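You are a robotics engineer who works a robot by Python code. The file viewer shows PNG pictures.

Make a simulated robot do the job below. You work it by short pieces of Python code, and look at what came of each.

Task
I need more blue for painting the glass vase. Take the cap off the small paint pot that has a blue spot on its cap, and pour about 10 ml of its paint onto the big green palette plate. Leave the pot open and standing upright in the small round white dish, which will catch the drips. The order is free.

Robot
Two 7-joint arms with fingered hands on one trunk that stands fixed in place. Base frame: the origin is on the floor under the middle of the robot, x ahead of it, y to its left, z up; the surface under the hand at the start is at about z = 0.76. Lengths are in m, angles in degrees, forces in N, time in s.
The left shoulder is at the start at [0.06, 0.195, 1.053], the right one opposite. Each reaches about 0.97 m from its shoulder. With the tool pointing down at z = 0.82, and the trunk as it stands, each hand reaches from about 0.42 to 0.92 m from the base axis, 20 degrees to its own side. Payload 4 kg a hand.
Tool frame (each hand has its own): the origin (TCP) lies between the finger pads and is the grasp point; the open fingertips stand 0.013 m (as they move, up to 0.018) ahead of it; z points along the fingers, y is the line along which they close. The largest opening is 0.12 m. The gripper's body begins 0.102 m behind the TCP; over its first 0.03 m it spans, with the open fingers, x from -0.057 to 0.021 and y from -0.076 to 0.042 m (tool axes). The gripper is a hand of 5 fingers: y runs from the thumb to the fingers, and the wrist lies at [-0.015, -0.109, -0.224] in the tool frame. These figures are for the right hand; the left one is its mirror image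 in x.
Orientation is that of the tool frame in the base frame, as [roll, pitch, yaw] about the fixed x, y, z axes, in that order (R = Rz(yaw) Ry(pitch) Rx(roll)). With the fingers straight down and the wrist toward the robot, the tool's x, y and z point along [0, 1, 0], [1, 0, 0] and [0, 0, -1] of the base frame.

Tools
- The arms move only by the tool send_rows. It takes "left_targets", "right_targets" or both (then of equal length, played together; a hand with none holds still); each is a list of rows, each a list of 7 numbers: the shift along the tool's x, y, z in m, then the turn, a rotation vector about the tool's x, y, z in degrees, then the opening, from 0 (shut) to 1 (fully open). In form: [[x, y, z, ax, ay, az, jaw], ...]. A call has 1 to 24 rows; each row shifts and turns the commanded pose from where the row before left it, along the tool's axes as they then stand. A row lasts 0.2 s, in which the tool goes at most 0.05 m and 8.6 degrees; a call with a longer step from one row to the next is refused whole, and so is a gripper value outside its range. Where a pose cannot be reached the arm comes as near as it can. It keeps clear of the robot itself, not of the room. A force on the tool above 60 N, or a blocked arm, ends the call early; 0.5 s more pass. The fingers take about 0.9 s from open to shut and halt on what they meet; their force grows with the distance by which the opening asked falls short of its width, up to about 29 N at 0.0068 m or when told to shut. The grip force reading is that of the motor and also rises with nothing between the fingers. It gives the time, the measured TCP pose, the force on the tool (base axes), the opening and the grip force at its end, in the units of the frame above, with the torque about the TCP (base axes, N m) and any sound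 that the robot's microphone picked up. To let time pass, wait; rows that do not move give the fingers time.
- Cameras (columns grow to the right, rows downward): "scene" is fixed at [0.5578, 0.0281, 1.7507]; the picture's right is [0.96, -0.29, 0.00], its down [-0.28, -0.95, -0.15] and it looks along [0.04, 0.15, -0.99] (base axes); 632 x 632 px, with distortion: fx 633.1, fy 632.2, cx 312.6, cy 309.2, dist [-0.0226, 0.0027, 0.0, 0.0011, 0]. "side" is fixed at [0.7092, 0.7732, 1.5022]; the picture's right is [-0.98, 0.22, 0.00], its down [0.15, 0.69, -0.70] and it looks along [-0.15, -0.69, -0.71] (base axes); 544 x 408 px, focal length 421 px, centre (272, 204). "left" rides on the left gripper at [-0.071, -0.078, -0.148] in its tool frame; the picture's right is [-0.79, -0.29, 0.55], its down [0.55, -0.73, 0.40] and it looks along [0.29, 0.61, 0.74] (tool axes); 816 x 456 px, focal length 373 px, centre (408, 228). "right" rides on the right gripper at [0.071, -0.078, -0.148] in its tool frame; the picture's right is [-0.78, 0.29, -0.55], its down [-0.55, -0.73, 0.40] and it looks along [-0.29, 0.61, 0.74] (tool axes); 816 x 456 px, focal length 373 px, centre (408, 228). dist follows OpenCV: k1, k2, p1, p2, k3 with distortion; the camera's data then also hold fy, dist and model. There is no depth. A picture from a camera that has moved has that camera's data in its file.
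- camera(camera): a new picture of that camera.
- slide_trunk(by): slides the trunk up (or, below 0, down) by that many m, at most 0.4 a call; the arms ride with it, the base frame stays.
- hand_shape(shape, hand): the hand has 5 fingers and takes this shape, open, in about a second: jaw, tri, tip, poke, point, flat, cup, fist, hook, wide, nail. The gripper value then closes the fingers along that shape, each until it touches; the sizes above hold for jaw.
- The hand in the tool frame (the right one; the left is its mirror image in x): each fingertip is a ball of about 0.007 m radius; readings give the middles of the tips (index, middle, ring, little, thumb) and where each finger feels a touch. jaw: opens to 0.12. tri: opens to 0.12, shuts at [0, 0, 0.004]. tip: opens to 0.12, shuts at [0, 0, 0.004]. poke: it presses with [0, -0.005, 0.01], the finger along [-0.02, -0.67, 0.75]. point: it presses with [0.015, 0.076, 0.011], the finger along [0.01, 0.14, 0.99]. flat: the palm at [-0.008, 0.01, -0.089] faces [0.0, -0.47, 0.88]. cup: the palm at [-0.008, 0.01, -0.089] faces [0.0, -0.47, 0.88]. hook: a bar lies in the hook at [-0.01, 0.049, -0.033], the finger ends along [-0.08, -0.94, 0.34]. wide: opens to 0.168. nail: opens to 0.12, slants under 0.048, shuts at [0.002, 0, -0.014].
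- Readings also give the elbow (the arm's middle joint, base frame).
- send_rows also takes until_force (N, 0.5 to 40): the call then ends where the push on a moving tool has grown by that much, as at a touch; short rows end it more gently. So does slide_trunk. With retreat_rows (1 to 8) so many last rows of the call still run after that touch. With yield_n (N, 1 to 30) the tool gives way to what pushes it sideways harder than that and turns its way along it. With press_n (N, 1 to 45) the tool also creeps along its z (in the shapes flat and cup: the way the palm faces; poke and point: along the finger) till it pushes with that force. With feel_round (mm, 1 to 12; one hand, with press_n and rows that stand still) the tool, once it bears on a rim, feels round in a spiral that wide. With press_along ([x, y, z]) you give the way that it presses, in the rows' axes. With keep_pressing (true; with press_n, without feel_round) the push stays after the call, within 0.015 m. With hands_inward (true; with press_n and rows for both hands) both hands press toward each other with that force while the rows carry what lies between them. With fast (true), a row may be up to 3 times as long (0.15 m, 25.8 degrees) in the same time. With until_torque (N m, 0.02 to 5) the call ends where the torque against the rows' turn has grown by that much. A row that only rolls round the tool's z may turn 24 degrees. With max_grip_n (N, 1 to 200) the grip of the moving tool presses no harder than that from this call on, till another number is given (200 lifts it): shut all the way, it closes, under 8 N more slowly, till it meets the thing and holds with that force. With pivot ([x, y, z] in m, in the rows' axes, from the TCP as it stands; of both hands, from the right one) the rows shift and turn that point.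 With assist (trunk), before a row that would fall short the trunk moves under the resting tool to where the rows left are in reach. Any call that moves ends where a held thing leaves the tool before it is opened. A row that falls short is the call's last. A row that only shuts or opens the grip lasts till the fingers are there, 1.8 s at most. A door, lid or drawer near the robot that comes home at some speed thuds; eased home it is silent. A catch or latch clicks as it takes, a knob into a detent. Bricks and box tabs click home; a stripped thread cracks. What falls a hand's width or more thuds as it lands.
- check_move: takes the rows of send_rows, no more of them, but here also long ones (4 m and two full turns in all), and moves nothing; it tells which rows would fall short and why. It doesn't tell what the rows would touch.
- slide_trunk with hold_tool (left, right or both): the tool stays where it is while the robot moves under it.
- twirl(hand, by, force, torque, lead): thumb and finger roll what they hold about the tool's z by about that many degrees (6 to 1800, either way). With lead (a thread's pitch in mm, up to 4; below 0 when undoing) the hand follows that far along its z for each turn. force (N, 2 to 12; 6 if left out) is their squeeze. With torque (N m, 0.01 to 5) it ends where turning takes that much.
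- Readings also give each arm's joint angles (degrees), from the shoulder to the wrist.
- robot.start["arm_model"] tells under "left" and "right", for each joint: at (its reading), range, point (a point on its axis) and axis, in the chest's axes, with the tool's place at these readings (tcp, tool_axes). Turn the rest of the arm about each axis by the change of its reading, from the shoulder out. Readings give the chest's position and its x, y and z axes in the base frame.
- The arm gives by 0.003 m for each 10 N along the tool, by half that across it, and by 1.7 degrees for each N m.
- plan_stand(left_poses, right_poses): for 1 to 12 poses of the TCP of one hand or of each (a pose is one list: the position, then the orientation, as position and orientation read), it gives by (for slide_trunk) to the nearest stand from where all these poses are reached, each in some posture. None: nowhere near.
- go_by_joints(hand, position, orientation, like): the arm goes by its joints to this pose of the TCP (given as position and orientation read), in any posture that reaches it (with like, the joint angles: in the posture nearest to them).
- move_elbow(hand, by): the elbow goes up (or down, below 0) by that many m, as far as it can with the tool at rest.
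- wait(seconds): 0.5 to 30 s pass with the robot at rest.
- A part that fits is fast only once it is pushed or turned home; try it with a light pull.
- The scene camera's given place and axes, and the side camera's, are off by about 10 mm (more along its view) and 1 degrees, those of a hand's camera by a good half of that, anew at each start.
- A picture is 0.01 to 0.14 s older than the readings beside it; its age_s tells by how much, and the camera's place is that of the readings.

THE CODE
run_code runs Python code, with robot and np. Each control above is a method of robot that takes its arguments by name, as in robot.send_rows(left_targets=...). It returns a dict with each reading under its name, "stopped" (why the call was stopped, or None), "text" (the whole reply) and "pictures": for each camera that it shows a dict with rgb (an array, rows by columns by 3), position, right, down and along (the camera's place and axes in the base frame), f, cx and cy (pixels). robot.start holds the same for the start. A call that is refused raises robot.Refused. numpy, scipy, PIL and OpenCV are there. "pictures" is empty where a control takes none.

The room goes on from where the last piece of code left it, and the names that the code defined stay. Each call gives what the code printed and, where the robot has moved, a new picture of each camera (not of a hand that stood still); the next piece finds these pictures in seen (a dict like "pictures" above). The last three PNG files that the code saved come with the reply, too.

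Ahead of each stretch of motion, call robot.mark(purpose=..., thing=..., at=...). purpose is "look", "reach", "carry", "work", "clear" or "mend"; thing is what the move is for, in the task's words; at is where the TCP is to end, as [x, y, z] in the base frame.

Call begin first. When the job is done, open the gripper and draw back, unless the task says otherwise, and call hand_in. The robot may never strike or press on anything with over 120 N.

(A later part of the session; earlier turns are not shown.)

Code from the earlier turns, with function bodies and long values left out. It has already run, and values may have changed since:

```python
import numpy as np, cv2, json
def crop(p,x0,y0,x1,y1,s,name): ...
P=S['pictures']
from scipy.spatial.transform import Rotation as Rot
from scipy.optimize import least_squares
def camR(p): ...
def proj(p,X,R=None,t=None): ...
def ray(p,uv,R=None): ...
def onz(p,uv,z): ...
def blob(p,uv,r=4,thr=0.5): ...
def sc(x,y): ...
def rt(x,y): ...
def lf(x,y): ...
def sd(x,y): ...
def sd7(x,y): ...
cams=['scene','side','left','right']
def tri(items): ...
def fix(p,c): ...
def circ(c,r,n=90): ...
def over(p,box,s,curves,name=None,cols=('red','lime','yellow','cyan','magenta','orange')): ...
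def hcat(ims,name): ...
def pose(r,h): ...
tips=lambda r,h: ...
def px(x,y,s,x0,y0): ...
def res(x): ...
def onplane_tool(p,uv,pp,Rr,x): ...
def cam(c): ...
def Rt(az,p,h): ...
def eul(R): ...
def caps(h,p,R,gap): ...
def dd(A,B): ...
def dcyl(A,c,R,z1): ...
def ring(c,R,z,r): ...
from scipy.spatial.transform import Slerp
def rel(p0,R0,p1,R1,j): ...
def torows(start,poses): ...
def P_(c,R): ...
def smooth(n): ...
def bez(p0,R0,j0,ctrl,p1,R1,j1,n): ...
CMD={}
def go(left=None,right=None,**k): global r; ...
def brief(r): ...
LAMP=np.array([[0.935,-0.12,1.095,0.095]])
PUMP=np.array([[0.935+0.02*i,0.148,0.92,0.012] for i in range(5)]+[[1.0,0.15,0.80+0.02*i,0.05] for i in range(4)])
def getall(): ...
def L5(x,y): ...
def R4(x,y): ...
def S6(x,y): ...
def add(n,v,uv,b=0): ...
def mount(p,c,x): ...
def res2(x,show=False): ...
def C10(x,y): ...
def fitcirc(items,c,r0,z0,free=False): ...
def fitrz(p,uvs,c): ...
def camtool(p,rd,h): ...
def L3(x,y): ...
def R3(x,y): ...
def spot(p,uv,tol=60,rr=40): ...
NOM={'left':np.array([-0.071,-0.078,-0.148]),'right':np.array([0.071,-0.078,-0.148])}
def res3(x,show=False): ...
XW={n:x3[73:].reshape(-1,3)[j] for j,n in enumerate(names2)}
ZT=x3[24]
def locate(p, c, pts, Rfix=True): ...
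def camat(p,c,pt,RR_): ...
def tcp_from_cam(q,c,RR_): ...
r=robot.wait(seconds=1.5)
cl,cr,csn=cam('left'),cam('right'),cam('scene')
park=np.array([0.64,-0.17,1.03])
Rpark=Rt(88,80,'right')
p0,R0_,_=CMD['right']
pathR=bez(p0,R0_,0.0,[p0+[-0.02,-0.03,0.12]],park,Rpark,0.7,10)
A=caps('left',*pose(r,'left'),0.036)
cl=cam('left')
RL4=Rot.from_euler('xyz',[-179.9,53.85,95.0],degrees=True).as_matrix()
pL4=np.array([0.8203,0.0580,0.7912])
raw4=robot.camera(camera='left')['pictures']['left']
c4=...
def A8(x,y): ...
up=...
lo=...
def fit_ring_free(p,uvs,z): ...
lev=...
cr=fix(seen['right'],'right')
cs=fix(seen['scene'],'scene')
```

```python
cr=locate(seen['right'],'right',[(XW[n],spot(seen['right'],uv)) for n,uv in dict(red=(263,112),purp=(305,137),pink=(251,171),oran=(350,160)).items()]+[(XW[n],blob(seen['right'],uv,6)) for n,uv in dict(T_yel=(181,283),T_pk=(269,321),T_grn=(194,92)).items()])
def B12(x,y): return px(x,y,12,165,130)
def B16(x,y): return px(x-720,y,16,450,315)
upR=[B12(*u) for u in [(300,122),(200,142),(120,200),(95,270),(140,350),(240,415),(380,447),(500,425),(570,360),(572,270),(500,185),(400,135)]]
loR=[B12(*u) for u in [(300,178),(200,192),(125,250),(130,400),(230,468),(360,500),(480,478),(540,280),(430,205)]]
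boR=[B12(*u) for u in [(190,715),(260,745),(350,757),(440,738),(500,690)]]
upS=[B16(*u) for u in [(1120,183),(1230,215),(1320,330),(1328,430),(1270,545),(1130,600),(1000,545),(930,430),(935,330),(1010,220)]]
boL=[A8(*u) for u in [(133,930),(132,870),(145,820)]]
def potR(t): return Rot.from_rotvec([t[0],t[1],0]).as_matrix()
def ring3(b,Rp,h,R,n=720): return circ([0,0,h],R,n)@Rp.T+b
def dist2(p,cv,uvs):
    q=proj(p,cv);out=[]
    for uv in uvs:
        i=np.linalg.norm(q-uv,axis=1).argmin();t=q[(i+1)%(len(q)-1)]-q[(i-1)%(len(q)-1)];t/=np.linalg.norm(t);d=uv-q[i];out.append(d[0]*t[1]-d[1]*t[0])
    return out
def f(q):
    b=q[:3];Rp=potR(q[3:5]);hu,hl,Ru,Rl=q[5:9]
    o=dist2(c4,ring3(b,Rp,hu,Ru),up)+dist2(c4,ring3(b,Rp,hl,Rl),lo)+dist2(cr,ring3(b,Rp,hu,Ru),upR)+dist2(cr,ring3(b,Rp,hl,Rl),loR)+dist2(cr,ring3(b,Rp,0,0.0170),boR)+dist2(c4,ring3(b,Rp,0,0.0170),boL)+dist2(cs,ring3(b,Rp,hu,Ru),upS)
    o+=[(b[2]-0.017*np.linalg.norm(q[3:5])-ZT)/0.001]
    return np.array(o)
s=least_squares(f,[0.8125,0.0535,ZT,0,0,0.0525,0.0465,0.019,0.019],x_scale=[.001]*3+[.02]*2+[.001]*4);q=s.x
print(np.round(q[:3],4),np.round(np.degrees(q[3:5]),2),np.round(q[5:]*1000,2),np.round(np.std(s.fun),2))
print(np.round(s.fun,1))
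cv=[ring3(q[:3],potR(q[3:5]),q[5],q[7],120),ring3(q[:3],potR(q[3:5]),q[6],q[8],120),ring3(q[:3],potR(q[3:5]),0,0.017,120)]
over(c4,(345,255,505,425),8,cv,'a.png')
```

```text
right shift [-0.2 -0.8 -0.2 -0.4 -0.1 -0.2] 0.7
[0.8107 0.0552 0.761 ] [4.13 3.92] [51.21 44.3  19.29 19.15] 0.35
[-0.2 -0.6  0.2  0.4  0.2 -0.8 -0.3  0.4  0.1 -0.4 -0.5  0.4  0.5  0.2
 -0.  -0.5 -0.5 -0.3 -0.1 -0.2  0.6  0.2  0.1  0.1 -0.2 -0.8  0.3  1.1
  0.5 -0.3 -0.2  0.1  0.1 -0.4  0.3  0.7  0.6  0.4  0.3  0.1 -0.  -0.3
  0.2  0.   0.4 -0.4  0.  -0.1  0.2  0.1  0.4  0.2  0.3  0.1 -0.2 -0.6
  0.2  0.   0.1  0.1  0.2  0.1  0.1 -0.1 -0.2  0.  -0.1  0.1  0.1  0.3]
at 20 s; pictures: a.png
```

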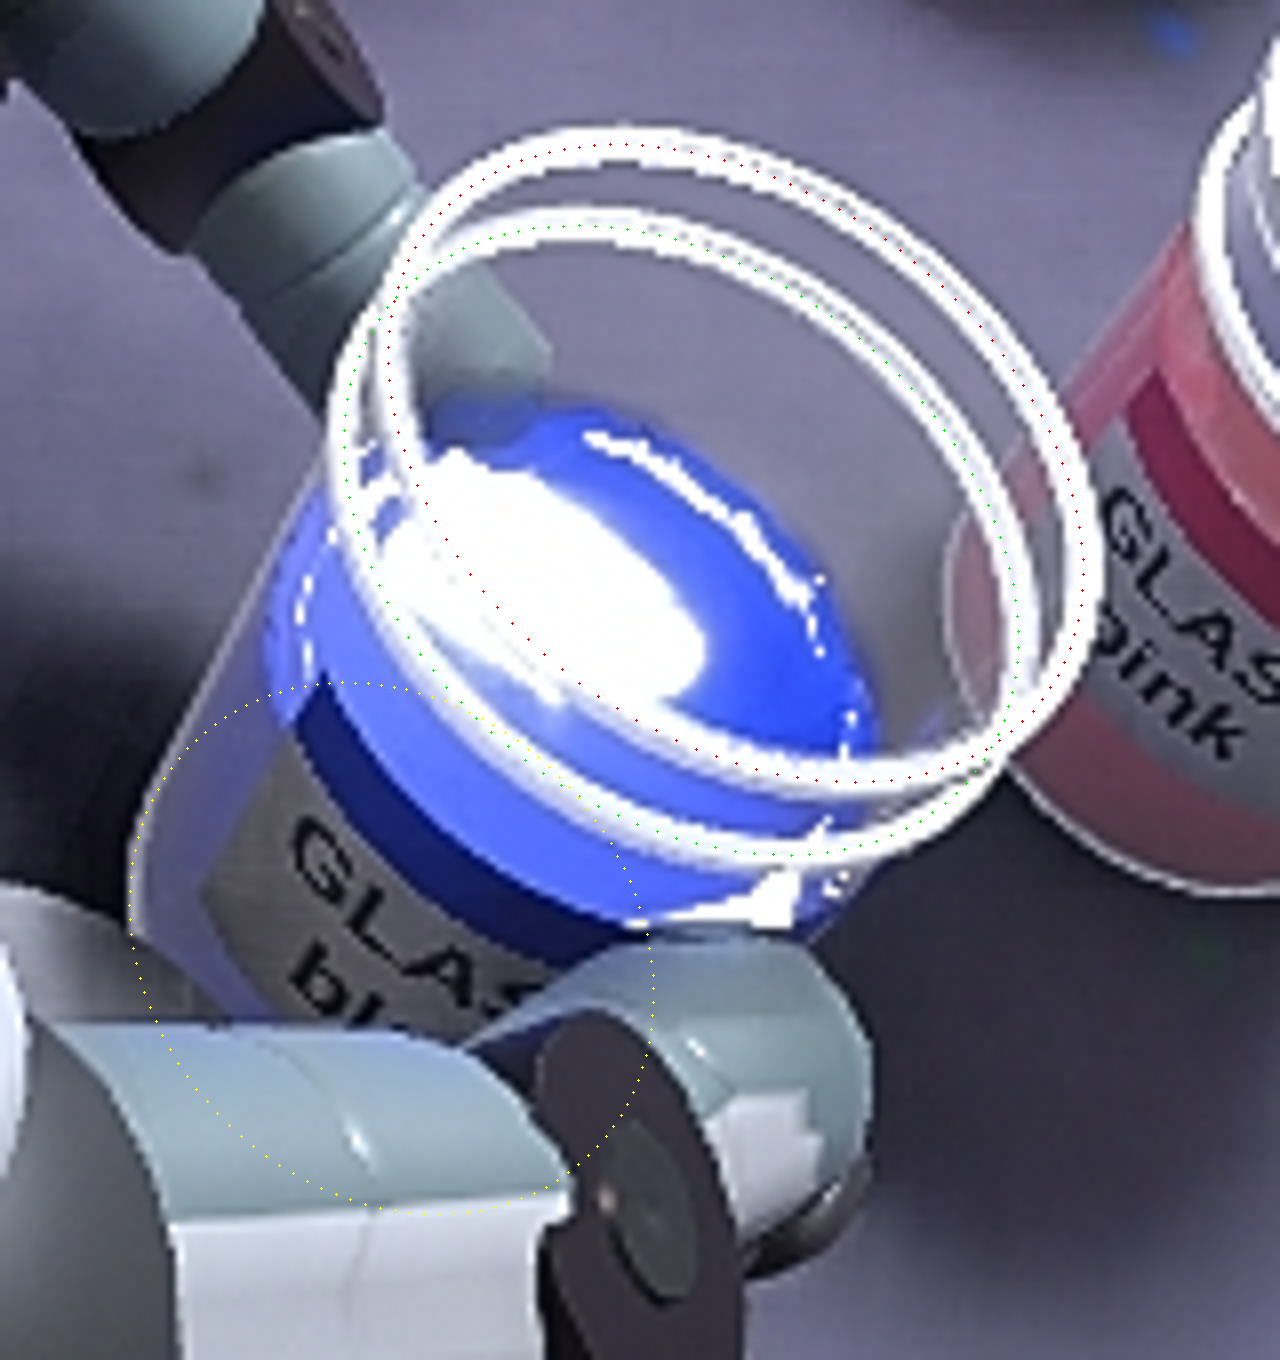

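```python
POTQ=q.copy()
bT_=RL4.T@(q[:3]-tcp_from_cam(c4,'left',RL4)); RpT=RL4.T@potR(q[3:5])
print('pot bottom in tool',bT_,'axis',RpT[:,2])
HU=0.052
g=np.linspace(-0.0185,0.0185,149);zz=np.linspace(0.00125,0.0522,205)
Rin=lambda z:0.0164+(0.0184-0.0164)*z/0.052
GX,GZ=np.meshgrid(g,zz,indexing='ij');W=2*np.sqrt(np.clip(Rin(GZ)**2-GX**2,0,None))*(g[1]-g[0])*(zz[1]-zz[0])*1e6
def vol(theta,head=0.0):
    t=np.radians(theta);hgt=GZ*np.cos(t)-GX*np.sin(t);lip=0.0522*np.cos(t)-0.0184*np.sin(t)
    return (W*np.clip((lip+head-hgt)/0.00025+.5,0,1)).sum()
def vol_level(h): return (W*np.clip((h-GZ)/0.00025+.5,0,1)).sum()
print([(t,round(vol(t),1),round(vol(t,0.002),1)) for t in range(40,82,3)]);print([(h,round(vol_level(h/1000),1)) for h in (18,20,22,28,29,30,31,52)])
Q={c:fix(P[c],c) for c in cams}
print('vase top',tri([(Q['side'],sd(537,735)),(cs,(290,62))]),tri([(Q['side'],sd(681,690)),(cs,(218,92))]))
print('vase foot',onz(cs,(228,127),ZT+0.004),onz(cs,(295,100),ZT+0.004))
print('patch',tri([(Q['scene'],(200+240/5,80+398/5)),(Q['left'],lf(260,1168)),(Q['side'],sd(630,685))]),tri([(Q['scene'],(200+352/5,80+441/5)),(Q['left'],lf(279,1058)),(Q['side'],sd(589,671))]))
print('plate', onz(Q['scene'],sc(594,352),0.78), onz(Q['side'],sd(547,657),0.767))
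DISH3=tri([(Q['scene'],sc(751,873)),(Q['right'],rt(489,992)),(Q['side'],sd7(963,240))]);print('dish',DISH3)
```

```text
pot bottom in tool [ 0.02276297 -0.00917339  0.02016596] axis [-0.84927908  0.06088481 -0.52442167]
[(40, np.float64(33.1), np.float64(35.7)), (43, np.float64(31.5), np.float64(34.1)), (46, np.float64(29.6), np.float64(32.5)), (49, np.float64(27.7), np.float64(30.6)), (52, np.float64(25.4), np.float64(28.6)), (55, np.float64(23.0), np.float64(26.3)), (58, np.float64(20.2), np.float64(23.7)), (61, np.float64(17.4), np.float64(20.8)), (64, np.float64(14.6), np.float64(18.0)), (67, np.float64(12.0), np.float64(15.3)), (70, np.float64(9.6), np.float64(12.6)), (73, np.float64(7.3), np.float64(10.2)), (76, np.float64(5.2), np.float64(7.9)), (79, np.float64(3.4), np.float64(5.8))]
[(18, np.float64(14.9)), (20, np.float64(16.8)), (22, np.float64(18.6)), (28, np.float64(24.3)), (29, np.float64(25.3)), (30, np.float64(26.2)), (31, np.float64(27.2)), (52, np.float64(48.6))]
vase top [0.66417816 0.51191808 0.88946531] [0.54917691 0.49906346 0.885703  ]
vase foot [0.54763447 0.5010917  0.76305996] [0.66670108 0.51527793 0.76305996]
patch [0.56344431 0.433973   0.77274068] [0.59584642 0.41052356 0.76945589]
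plate [0.63221527 0.38134894 0.78      ] [0.63098413 0.38698764 0.767     ]
dish [ 0.63032755 -0.0443817   0.78826796]
at 20 s; pictures: none, as the robot has not moved
```

```python
OFFL=np.array([-0.0018,0.0001,-0.0001])   # true minus commanded
def potframe(az,theta):
    # rotation that takes the pot as picked up (forward = azimuth -85) to azimuth az, tipped forward by theta
    Rz=Rot.from_euler('z',az+85,degrees=True).as_matrix();side=np.array([-np.sin(np.radians(az)),np.cos(np.radians(az)),0])
    return Rot.from_rotvec(side*np.radians(theta)).as_matrix()@Rz
FW=np.array([np.cos(np.radians(-85)),np.sin(np.radians(-85)),0])
def tool_for_lip(lip,az,theta):
    Rp=potframe(az,theta);b=np.array(lip)-Rp@(FW*0.0195+[0,0,0.052]);Rtool=Rp@RpT.T
    return b-Rtool@bT_-OFFL,Rtool
def dbox(A,lo_,hi_):
    d=np.linalg.norm(np.maximum(np.maximum(np.array(lo_)-A[:,:3],A[:,:3]-hi_),0),axis=1)-A[:,3];return round(d.min()*1000,1)
VASE=([0.535,0.498,0.76],[0.668,0.64,0.892])
AZ=-55;LIP=np.array([0.637,0.368,0.767+0.052])
p1,R1=tool_for_lip(LIP+[0,0,0.005],AZ,35)
p0,R0_,_=CMD['left']
def carry(p0,R0_,ctrl,p1,R1,n,pw=2.0):
    ps=bez(p0,R0_,0,ctrl,p1,R1,0,n);sl=Slerp([0,1],Rot.from_matrix([R0_,R1]))
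    return [(p,sl(min(u,1)**pw).as_matrix(),0.0) for (p,_,_),u in zip(ps,smooth(n))]
lift=[(p0+[0,0,0.003],R0_,0.0),(p0+[0,0.0005,0.011],R0_,0.0),(p0+[-0.001,0.002,0.024],R0_,0.0)]
pathL=lift+carry(lift[-1][0],R0_,[p0+[-0.005,0.01,0.09],p1+[0.04,-0.08,0.06]],p1,R1,17,1.6)
for p,R,_ in pathL:
    A=caps('left',p,R,0.036);ax=R@RpT[:,2];b=p+R@bT_
    print(np.round(p,3),'tilt',round(np.degrees(np.arccos(ax[2])),1),'bottom z',round(b[2]-0.017*np.sqrt(1-ax[2]**2),3),'hand low',round((A[:,2]-A[:,3]).min(),3),dbox(A,*VASE),dd(A,PUMP)[0])
rows=np.array(torows(CMD['left'][:2],pathL));print(np.round(np.linalg.norm(rows[:,:3],axis=1),3),np.round(np.linalg.norm(rows[:,3:6],axis=1),1))
for th in (50,60,70): print(th,dbox(caps('left',*tool_for_lip(LIP-[0,0,0.01],AZ,th),0.036),*VASE))
print(robot.check_move(left_targets=torows(CMD['left'][:2],pathL+[(*tool_for_lip(LIP-[0,0,0.015],AZ,75),0.0)]))['text'])
```

```text
[0.822 0.058 0.794] tilt 5.5 bottom z 0.762 hand low 0.778 204.6 83.3
[0.822 0.059 0.802] tilt 5.5 bottom z 0.77 hand low 0.786 204.9 78.8
[0.821 0.06  0.815] tilt 5.5 bottom z 0.783 hand low 0.799 205.1 73.2
[0.819 0.064 0.826] tilt 5.6 bottom z 0.794 hand low 0.81 203.6 70.7
[0.81  0.079 0.841] tilt 6.1 bottom z 0.809 hand low 0.825 194.2 73.8
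[0.798 0.1   0.851] tilt 6.8 bottom z 0.818 hand low 0.836 181.2 81.4
[0.785 0.122 0.857] tilt 7.9 bottom z 0.824 hand low 0.844 169.0 91.7
[0.771 0.145 0.861] tilt 9.1 bottom z 0.828 hand low 0.849 158.0 107.2
[0.758 0.167 0.864] tilt 10.6 bottom z 0.83 hand low 0.853 148.3 126.5
[0.744 0.19  0.865] tilt 12.3 bottom z 0.831 hand low 0.854 139.9 148.3
[0.731 0.213 0.865] tilt 14.2 bottom z 0.831 hand low 0.854 132.9 171.6
[0.718 0.236 0.864] tilt 16.2 bottom z 0.83 hand low 0.853 127.1 195.6
[0.704 0.259 0.863] tilt 18.4 bottom z 0.827 hand low 0.852 121.4 220.0
[0.691 0.282 0.86 ] tilt 20.7 bottom z 0.824 hand low 0.849 105.1 244.8
[0.678 0.304 0.856] tilt 23.1 bottom z 0.82 hand low 0.845 84.6 270.1
[0.665 0.327 0.851] tilt 25.7 bottom z 0.814 hand low 0.84 65.7 295.7
[0.652 0.35  0.845] tilt 28.4 bottom z 0.808 hand low 0.834 47.2 321.5
[0.64  0.372 0.836] tilt 31.2 bottom z 0.799 hand low 0.825 29.1 347.3
[0.631 0.39  0.827] tilt 33.7 bottom z 0.789 hand low 0.816 14.1 368.6
[0.626 0.399 0.821] tilt 35.0 bottom z 0.783 hand low 0.81 6.5 379.3
[0.003 0.008 0.013 0.012 0.022 0.026 0.027 0.027 0.027 0.027 0.027 0.027
 0.027 0.027 0.027 0.027 0.027 0.027 0.023 0.012] [0.  0.  0.  0.1 0.6 1.2 1.5 1.8 2.1 2.4 2.6 2.8 3.1 3.3 3.5 3.6 3.8 4.
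 3.5 1.9]
50 26.7
60 40.8
70 51.3
every row is in reach
left fingertips at the last pose, as now bent (base frame): [[0.637, 0.405, 0.819], [0.628, 0.382, 0.893], [0.62, 0.392, 0.904], [0.613, 0.402, 0.914], [0.602, 0.38, 0.818]]
at 20 s; pictures: scene, side
```

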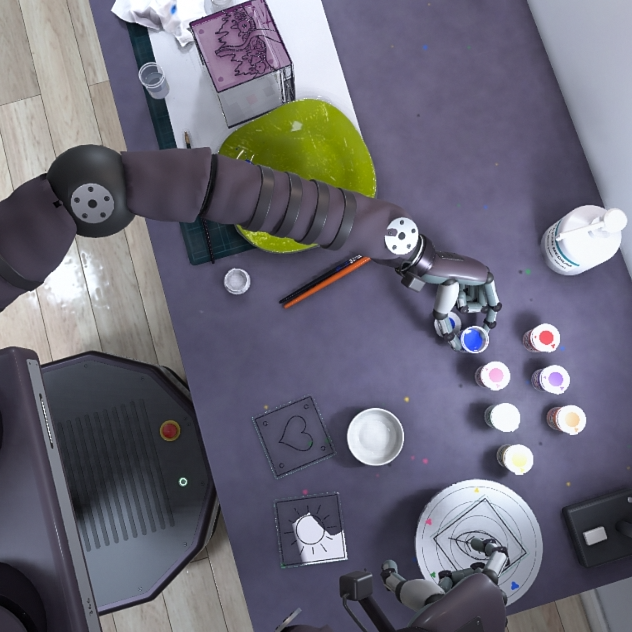

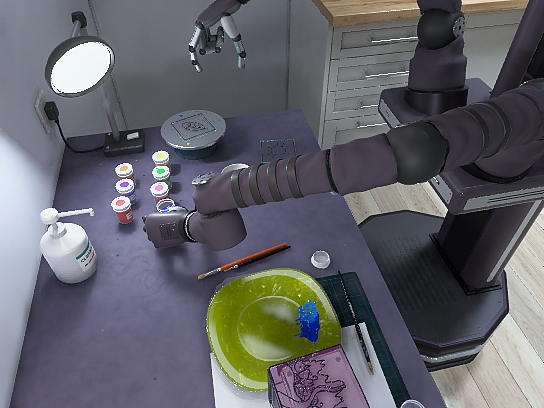

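```python
LIP=np.array([0.642,0.362,0.767+0.052])
for AZ in (-40,-30,-20):
    p1,R1=tool_for_lip(LIP+[0,0,0.005],AZ,35)
    pathL=lift+carry(lift[-1][0],R0_,[p0+[-0.005,0.01,0.09],p1+[0.04,-0.08,0.06]],p1,R1,17,1.3)
    rows=np.array(torows(CMD['left'][:2],pathL))
    print(AZ,min(dbox(caps('left',p,R,0.036),*VASE) for p,R,_ in pathL),np.linalg.norm(rows[:,3:6],axis=1).max(),[round(np.degrees(np.arccos((R@RpT)[2,2]))) for p,R,_ in pathL])
    print(robot.check_move(left_targets=torows(CMD['left'][:2],pathL+[(*tool_for_lip(LIP-[0,0,0.015],AZ,75),0.0)]))['text'][:200])
```

```text
-40 25.3 4.270664645809999 [6, 6, 6, 6, 7, 8, 9, 11, 13, 15, 17, 19, 21, 23, 25, 27, 30, 32, 34, 35]
every row is in reach
left fingertips at the last pose, as now bent (base frame): [[0.633, 0.398, 0.819], [0.63, 0.373, 0.893], [0.62, 0.381, 0.904], [0.61, 0.388, 0.914], [0.605, 0.364, 0.818]]
-30 37.5 4.937867502972186 [6, 6, 6, 6, 7, 8, 10, 11, 13, 15, 17, 19, 21, 23, 25, 28, 30, 32, 34, 35]
every row is in reach
left fingertips at the last pose, as now bent (base frame): [[0.627, 0.396, 0.819], [0.629, 0.371, 0.893], [0.617, 0.377, 0.904], [0.607, 0.383, 0.914], [0.606, 0.358, 0.818]]
-20 52.2 5.637598831831739 [6, 6, 6, 6, 7, 8, 10, 11, 13, 15, 17, 19, 21, 24, 26, 28, 30, 32, 34, 35]
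every row is in reach
left fingertips at the last pose, as now bent (base frame): [[0.621, 0.393, 0.818], [0.627, 0.369, 0.893], [0.615, 0.373, 0.904], [0.603, 0.376, 0.914], [0.607, 0.352, 0.818]]
at 20 s; pictures: scene, side
```

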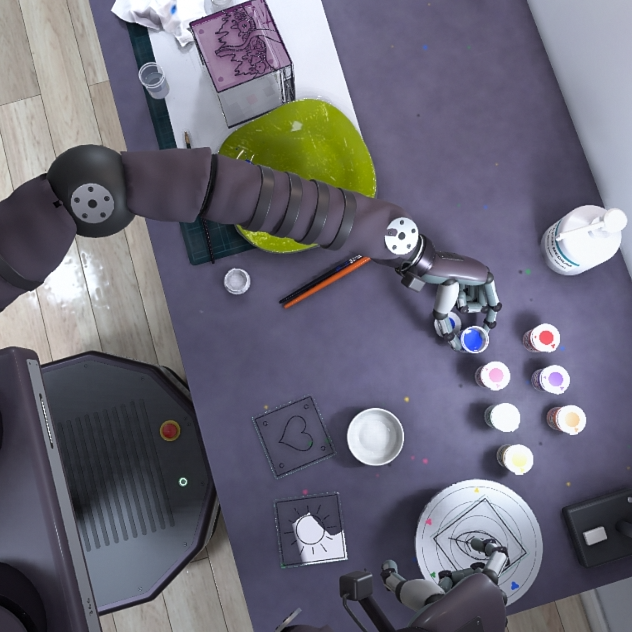

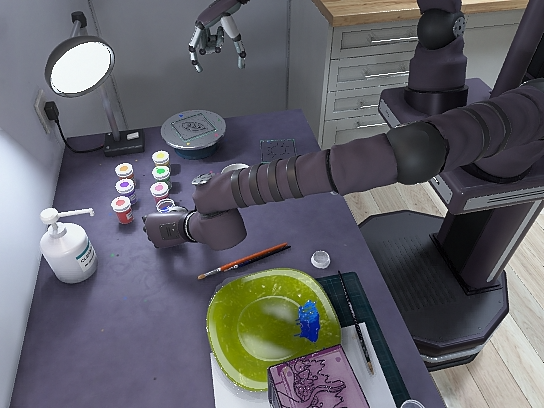

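```python
AZ=-25;LIP=np.array([0.644,0.366,0.767+0.052])
p1,R1=tool_for_lip(LIP+[0,0,0.010],AZ,32)
pathL=lift+carry(lift[-1][0],R0_,[p0+[-0.005,0.01,0.09],p1+[0.04,-0.08,0.06]],p1,R1,17,1.3)
print(min(dbox(caps('left',p,R,0.036),*VASE) for p,R,_ in pathL))
robot.mark(purpose='carry',thing='open blue paint pot',at=list(map(float,p1)))
go(pathL);brief(r)
```

```text
38.9
left err mm [-3.6  0.8  0.1] deg [ 0.24  0.12 -0.05]
time: 24.5
left_position: [0.616, 0.387, 0.824]
left_orientation: [176.5, 26.0, 151.6]
left_contact_force: [-0.2, -0.3, -1.3]
left_wrist_torque: [0.01, 0.01, -0.01]
left_finger_gap: 0.0217
left_gripper_force: 22.9
left_shape: tip
left_fingertips: [[0.0005, 0.0142, 0.006], [0.0083, -0.0049, -0.0711], [0.0242, -0.006, -0.0788], [0.0376, -0.0081, -0.084], [-0.0011, -0.0306, 0.0037]]
left_touch: [[-0.0001, 0.01, 0.0057], -, -, -, [-0.0014, -0.026, 0.0039]]
left_joint angles: [-6.1, 32.7, -24.6, 109.9, 58.6, -22.2, -10.7]
left_elbow: [0.2797, 0.2825, 1.3186]
right_position: [0.6385, -0.1686, 1.0282]
right_orientation: [-180.0, -10.3, 88.1]
right_contact_force: [-1.1, 0.6, 1.6]
right_wrist_torque: [-0.01, 0.03, -0.02]
right_finger_gap: 0.0851
right_gripper_force: 0.0
right_shape: tip
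right_fingertips: [[-0.0002, 0.0486, 0.0049], [-0.0085, -0.0071, -0.0557], [-0.0241, -0.01, -0.0658], [-0.0371, -0.011, -0.073], [-0.0003, -0.0501, 0.0038]]
right_joint angles: [-24.1, 16.4, -14.1, 108.5, -31.9, 23.1, 36.3]
right_elbow: [0.1849, -0.263, 1.3731]
left joints allow a turn about the tool's z of: [360.0, 0.0] stopped: None
at 24 s; pictures: scene, left, side
```

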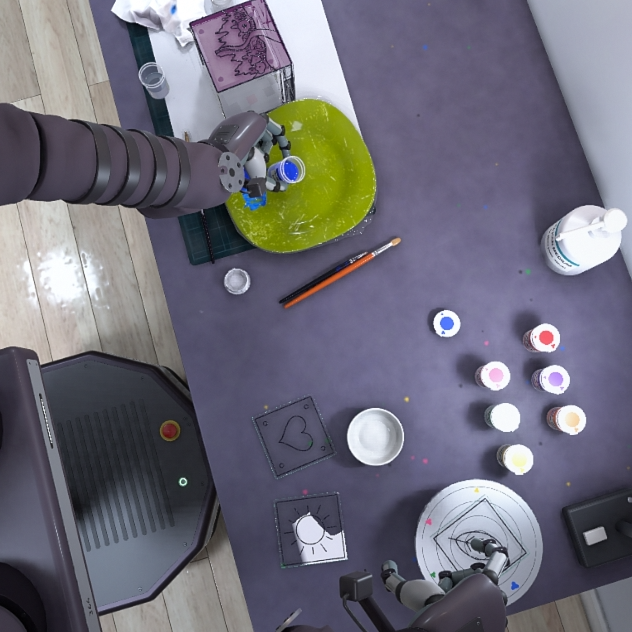

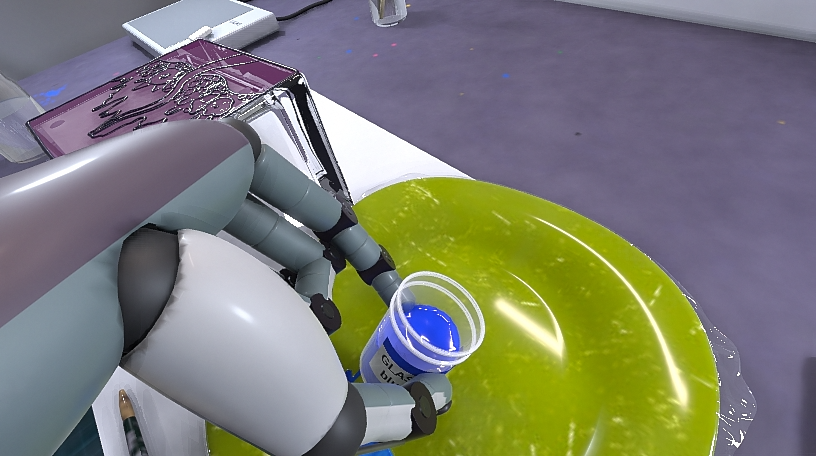

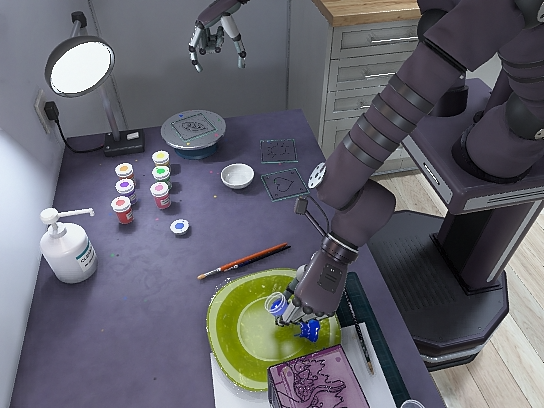

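```python
from scipy.optimize import minimize
from scipy.ndimage import map_coordinates, gaussian_filter
HUP,HLO,RUP,RLO=POTQ[5:9]
def leftcam(raw=None):
    raw=raw or robot.camera(camera='left')['pictures']['left']
    RR_=pose(r,'left')[1];pt=CMD['left'][0]+OFFL
    return camat(raw,'left',pt,RR_),pt,RR_
def fitpot(c,pt,RR_,b0,Rp0):
    im=np.asarray(c['rgb']).astype(float).min(2)
    g0=b0+Rp0@[0,0,0.03]
    def get(x):
        Rp=Rot.from_rotvec(Rp0@[x[3]*0.03,x[4]*0.03,0]).as_matrix()@Rp0;return g0+x[:3]*0.001-Rp@[0,0,0.03],Rp
    x=np.zeros(5)
    for sg in (3,1.5,0.8):
        I=gaussian_filter(im,sg)-gaussian_filter(im,sg*2.5+1)
        def f(x):
            b,Rp=get(x);b=pt+RR_@b;Rp=RR_@Rp
            uv=proj(c,np.r_[ring3(b,Rp,HUP,RUP,150),ring3(b,Rp,HLO,RLO,150)])-0.5
            return -map_coordinates(I,[uv[:,1],uv[:,0]],order=1).mean()+0.05*(x[:3]**2).sum()
        x=minimize(f,x,method='Powell',options=dict(xtol=1e-3,ftol=1e-5)).x
    b,Rp=get(x);ax=RR_@Rp[:,2]
    print('moved',np.round(x[:3],1),np.round(np.degrees(x[3:]*0.03),2),'tilt',round(np.degrees(np.arccos(ax[2])),2),'az',round(np.degrees(np.arctan2(ax[1],ax[0])),1))
    return b,Rp
def surface(b,Rp,V_,n=200):
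    ax=Rp[:,2];th=np.arccos(np.clip(ax[2],-1,1));lo_,hi_=-0.06,0.01
    for _ in range(25):
        m=(lo_+hi_)/2
        if vol(np.degrees(th),m)<V_: lo_=m
        else: hi_=m
    zl=b[2]+0.0522*np.cos(th)-0.0184*np.sin(th)+m
    out=[]
    for a in np.linspace(0,2*np.pi,n):
        e=Rp@[np.cos(a),np.sin(a),0];k=0.002/0.052
        h=(zl-b[2]-0.0164*e[2])/(ax[2]+k*e[2]);h=np.clip(h,0.00125,0.0522)
        out.append(b+ax*h+e*Rin(h))
    return np.array(out),m
def showpot(c,pt,RR_,b,Rp,Vs,name,box=(335,250,515,430),s=7):
    b=pt+RR_@b;Rp=RR_@Rp
    return over(c,box,s,[np.r_[ring3(b,Rp,HUP,RUP,50),ring3(b,Rp,HLO,RLO,50),ring3(b,Rp,0,0.017,50)]]+[surface(b,Rp,v,90)[0] for v in Vs],name)
c5,pt,RR_=leftcam(seen['left'])
bT2,RpT2=fitpot(c5,pt,RR_,bT_,RpT)
showpot(c5,pt,RR_,bT2,RpT2,[26],'a.png')
b=pt+RR_@bT2;Rp=RR_@RpT2;cv=[ring3(b,Rp,HUP,RUP,40),ring3(b,Rp,0,0.017,40)]
hcat([over(fix(seen['side'],'side'),(250,280,320,345),11,cv),over(fix(seen['scene'],'scene'),(255,135,325,205),11,cv)],'b.png')
```

```text
moved [-0.8 -1.1 -1.4] [ 3.41 -0.79] tilt 35.56 az -27.1
at 24 s; pictures: a.png, b.png
```

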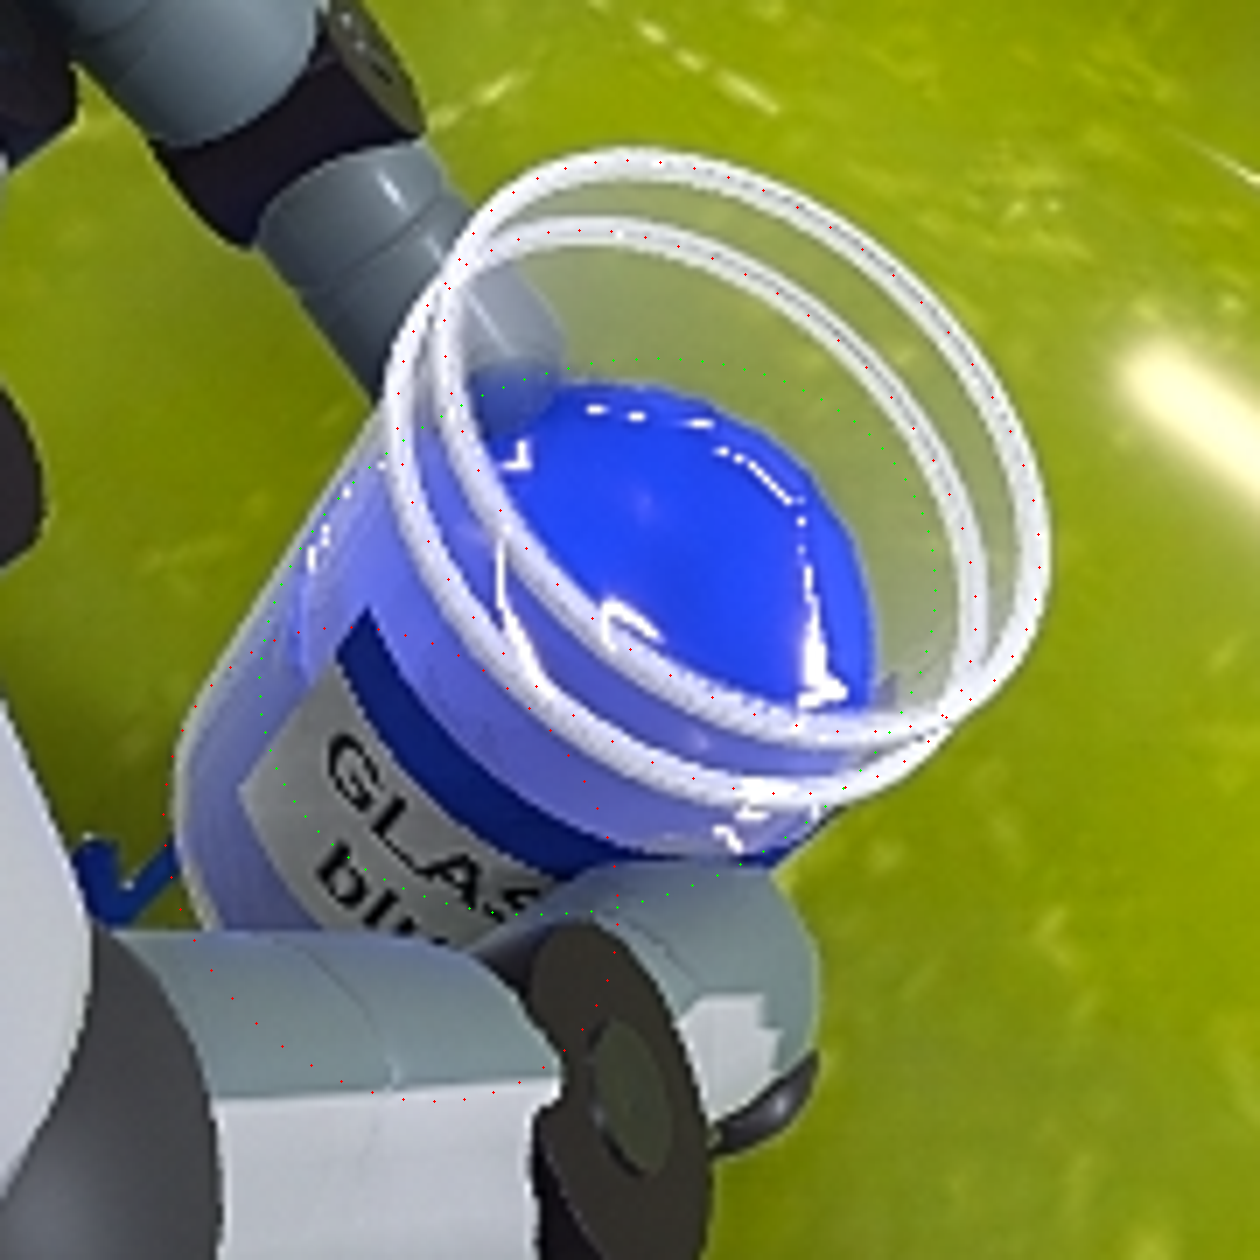

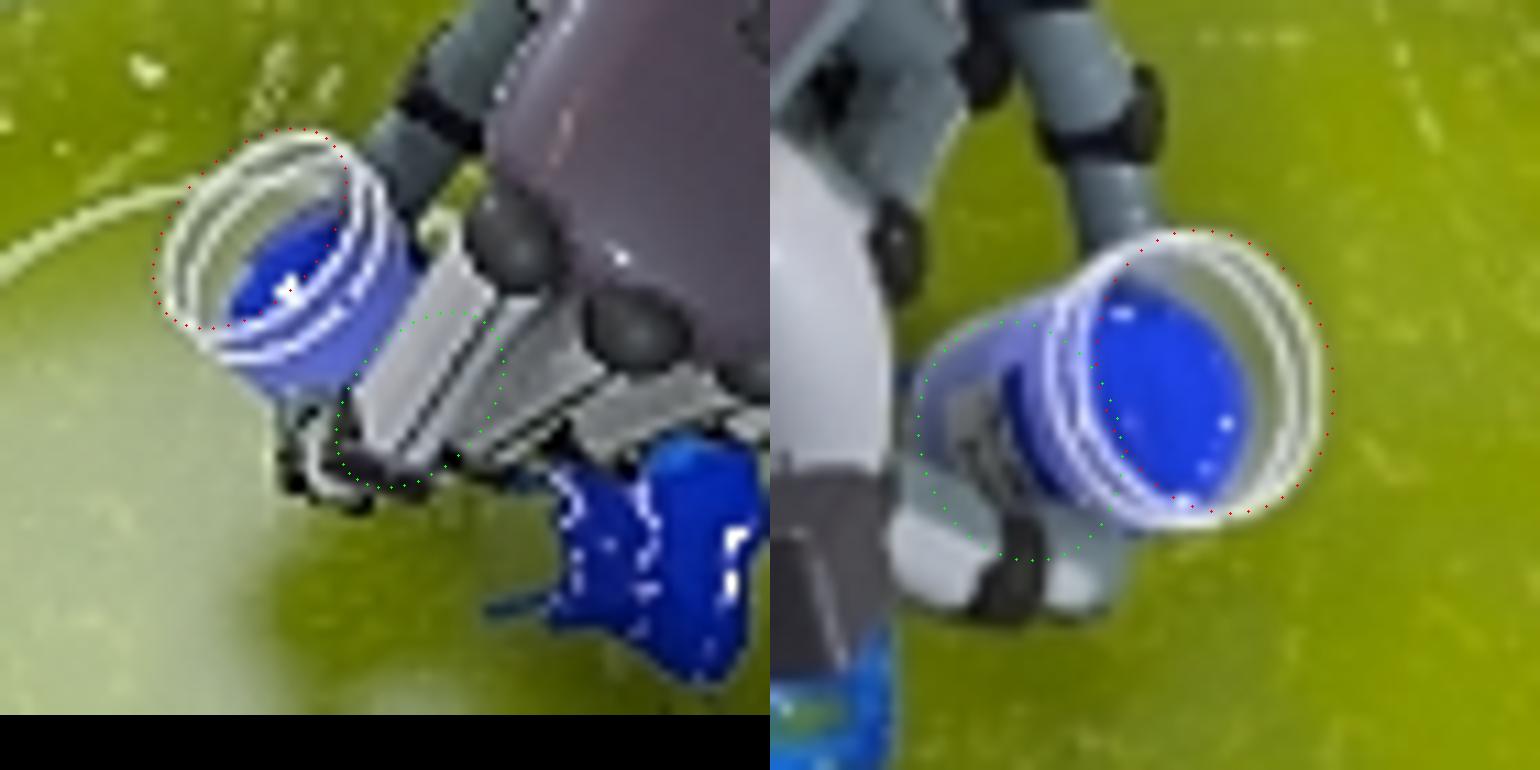

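```python
ims=[]
for t in (1.5,3):
    r=robot.wait(seconds=t);c5,pt,RR_=leftcam()
    bT2,RpT2=fitpot(c5,pt,RR_,bT2,RpT2);print(r['time'],r['left_mean force'])
    ims.append(showpot(c5,pt,RR_,bT2,RpT2,[26],None,s=5))
hcat(ims,'a.png')
```

```text
moved [ 0.  -0.1 -0.4] [0.3  0.11] tilt 35.77 az -26.8
26.6 [-0.02, 0.02, -0.44]
moved [-0.  -0.  -0.1] [0.09 0.  ] tilt 35.86 az -26.8
29.6 [0.07, 0.01, -0.32]
at 30 s; pictures: scene, side, a.png
```

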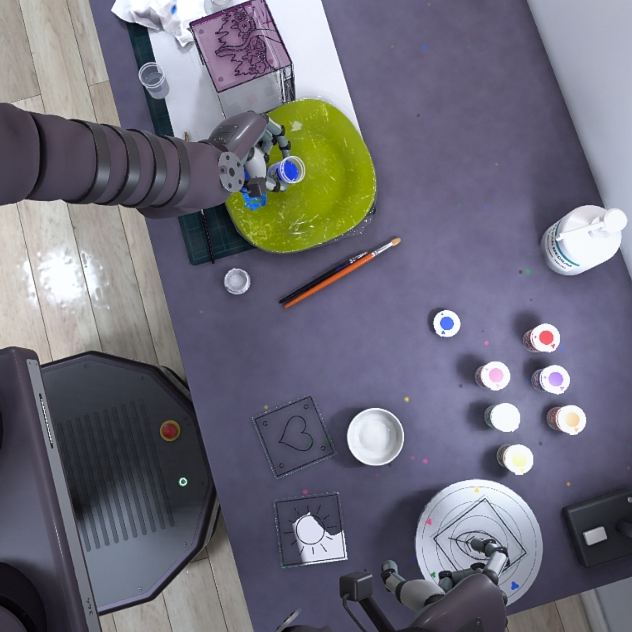

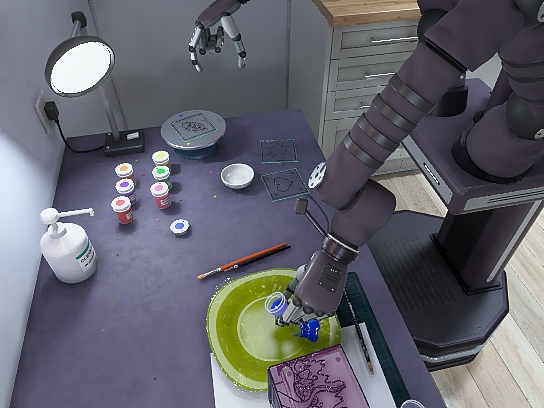

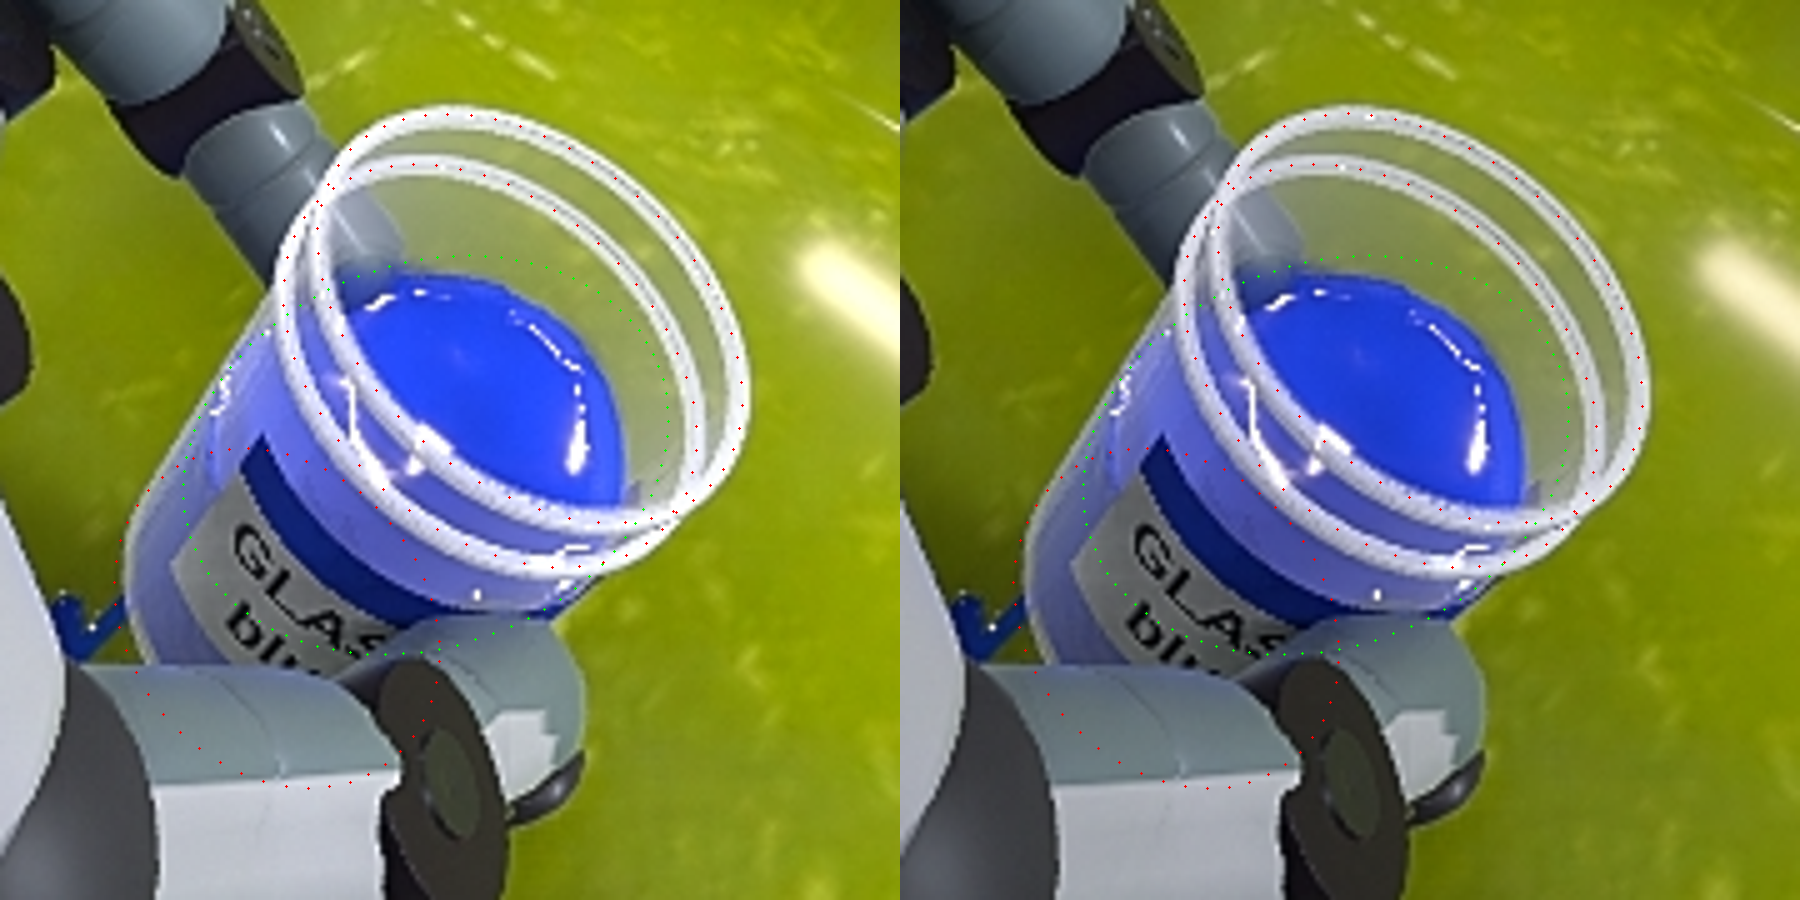

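```python
def wallpts(c,pt,RR_,b,Rp,far,near=()):
    b=pt+RR_@b;Rp=RR_@Rp;out=[]
    for uvs,sgn in ((far,1),(near,-1)):
        for uv in uvs:
            d=Rp.T@ray(c,uv);o=Rp.T@(c['position']-b);k=0.002/0.052;R0=0.0164+k*o[2]
            A=d[0]**2+d[1]**2-(k*d[2])**2;B=2*(o[0]*d[0]+o[1]*d[1]-R0*k*d[2]);C=o[0]**2+o[1]**2-R0**2
            D=B*B-4*A*C
            if D>0: out.append(o+d*(-B+sgn*np.sqrt(D))/(2*A))
    out=np.array(out);dn=-Rp[2,:2];f=dn/np.linalg.norm(dn)
    u=out[:,:2]@f;v=out[:,:2]@[-f[1],f[0]]
    print([(int(round(np.degrees(np.arctan2(b_,a)))),round(float(h)*1000,1)) for a,b_,h in zip(u,v,out[:,2])])
    co=np.linalg.lstsq(np.c_[np.ones(len(u)),u,v],out[:,2],rcond=None)[0]
    print('h0',round(co[0]*1000,1),'slope',np.round(np.degrees(np.arctan(co[1:])),1),'V',round((W*(GZ<co[0]+np.hypot(co[1],co[2])*GX)).sum(),1))
    return out
def Z5(x,y): return px(x,y,5,335,250)
wallpts(c5,pt,RR_,bT2,RpT2,[Z5(*u) for u in [(340,280),(400,272),(470,280),(540,312),(595,375),(622,440),(626,490)]],[Z5(*u) for u in [(215,470),(212,420)]])
# upright picture for comparison
p4=tcp_from_cam(c4,'left',RL4)
wallpts(c4,p4,RL4,bT_,RpT,lev[:6],[lev[6],lev[8]])
crop(c5,345,260,500,400,9,'a.png');crop(cam('side'),255,285,300,325,22,'b.png');crop(cam('scene'),265,148,312,192,22,'c.png')
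```

```text
[(97, 29.0), (78, 30.7), (58, 32.9), (35, 34.7), (10, 35.1), (-11, 35.2), (-27, 35.0), (177, 24.8), (161, 24.7)]
h0 29.9 slope [17.1 -0.5] V 26.2
[(45, 30.2), (29, 30.9), (7, 31.0), (-20, 30.4), (-49, 30.7), (-64, 31.0), (121, 25.9), (142, 28.7)]
h0 29.2 slope [ 5.7 -2.6] V 25.5
at 30 s; pictures: a.png, b.png, c.png
```

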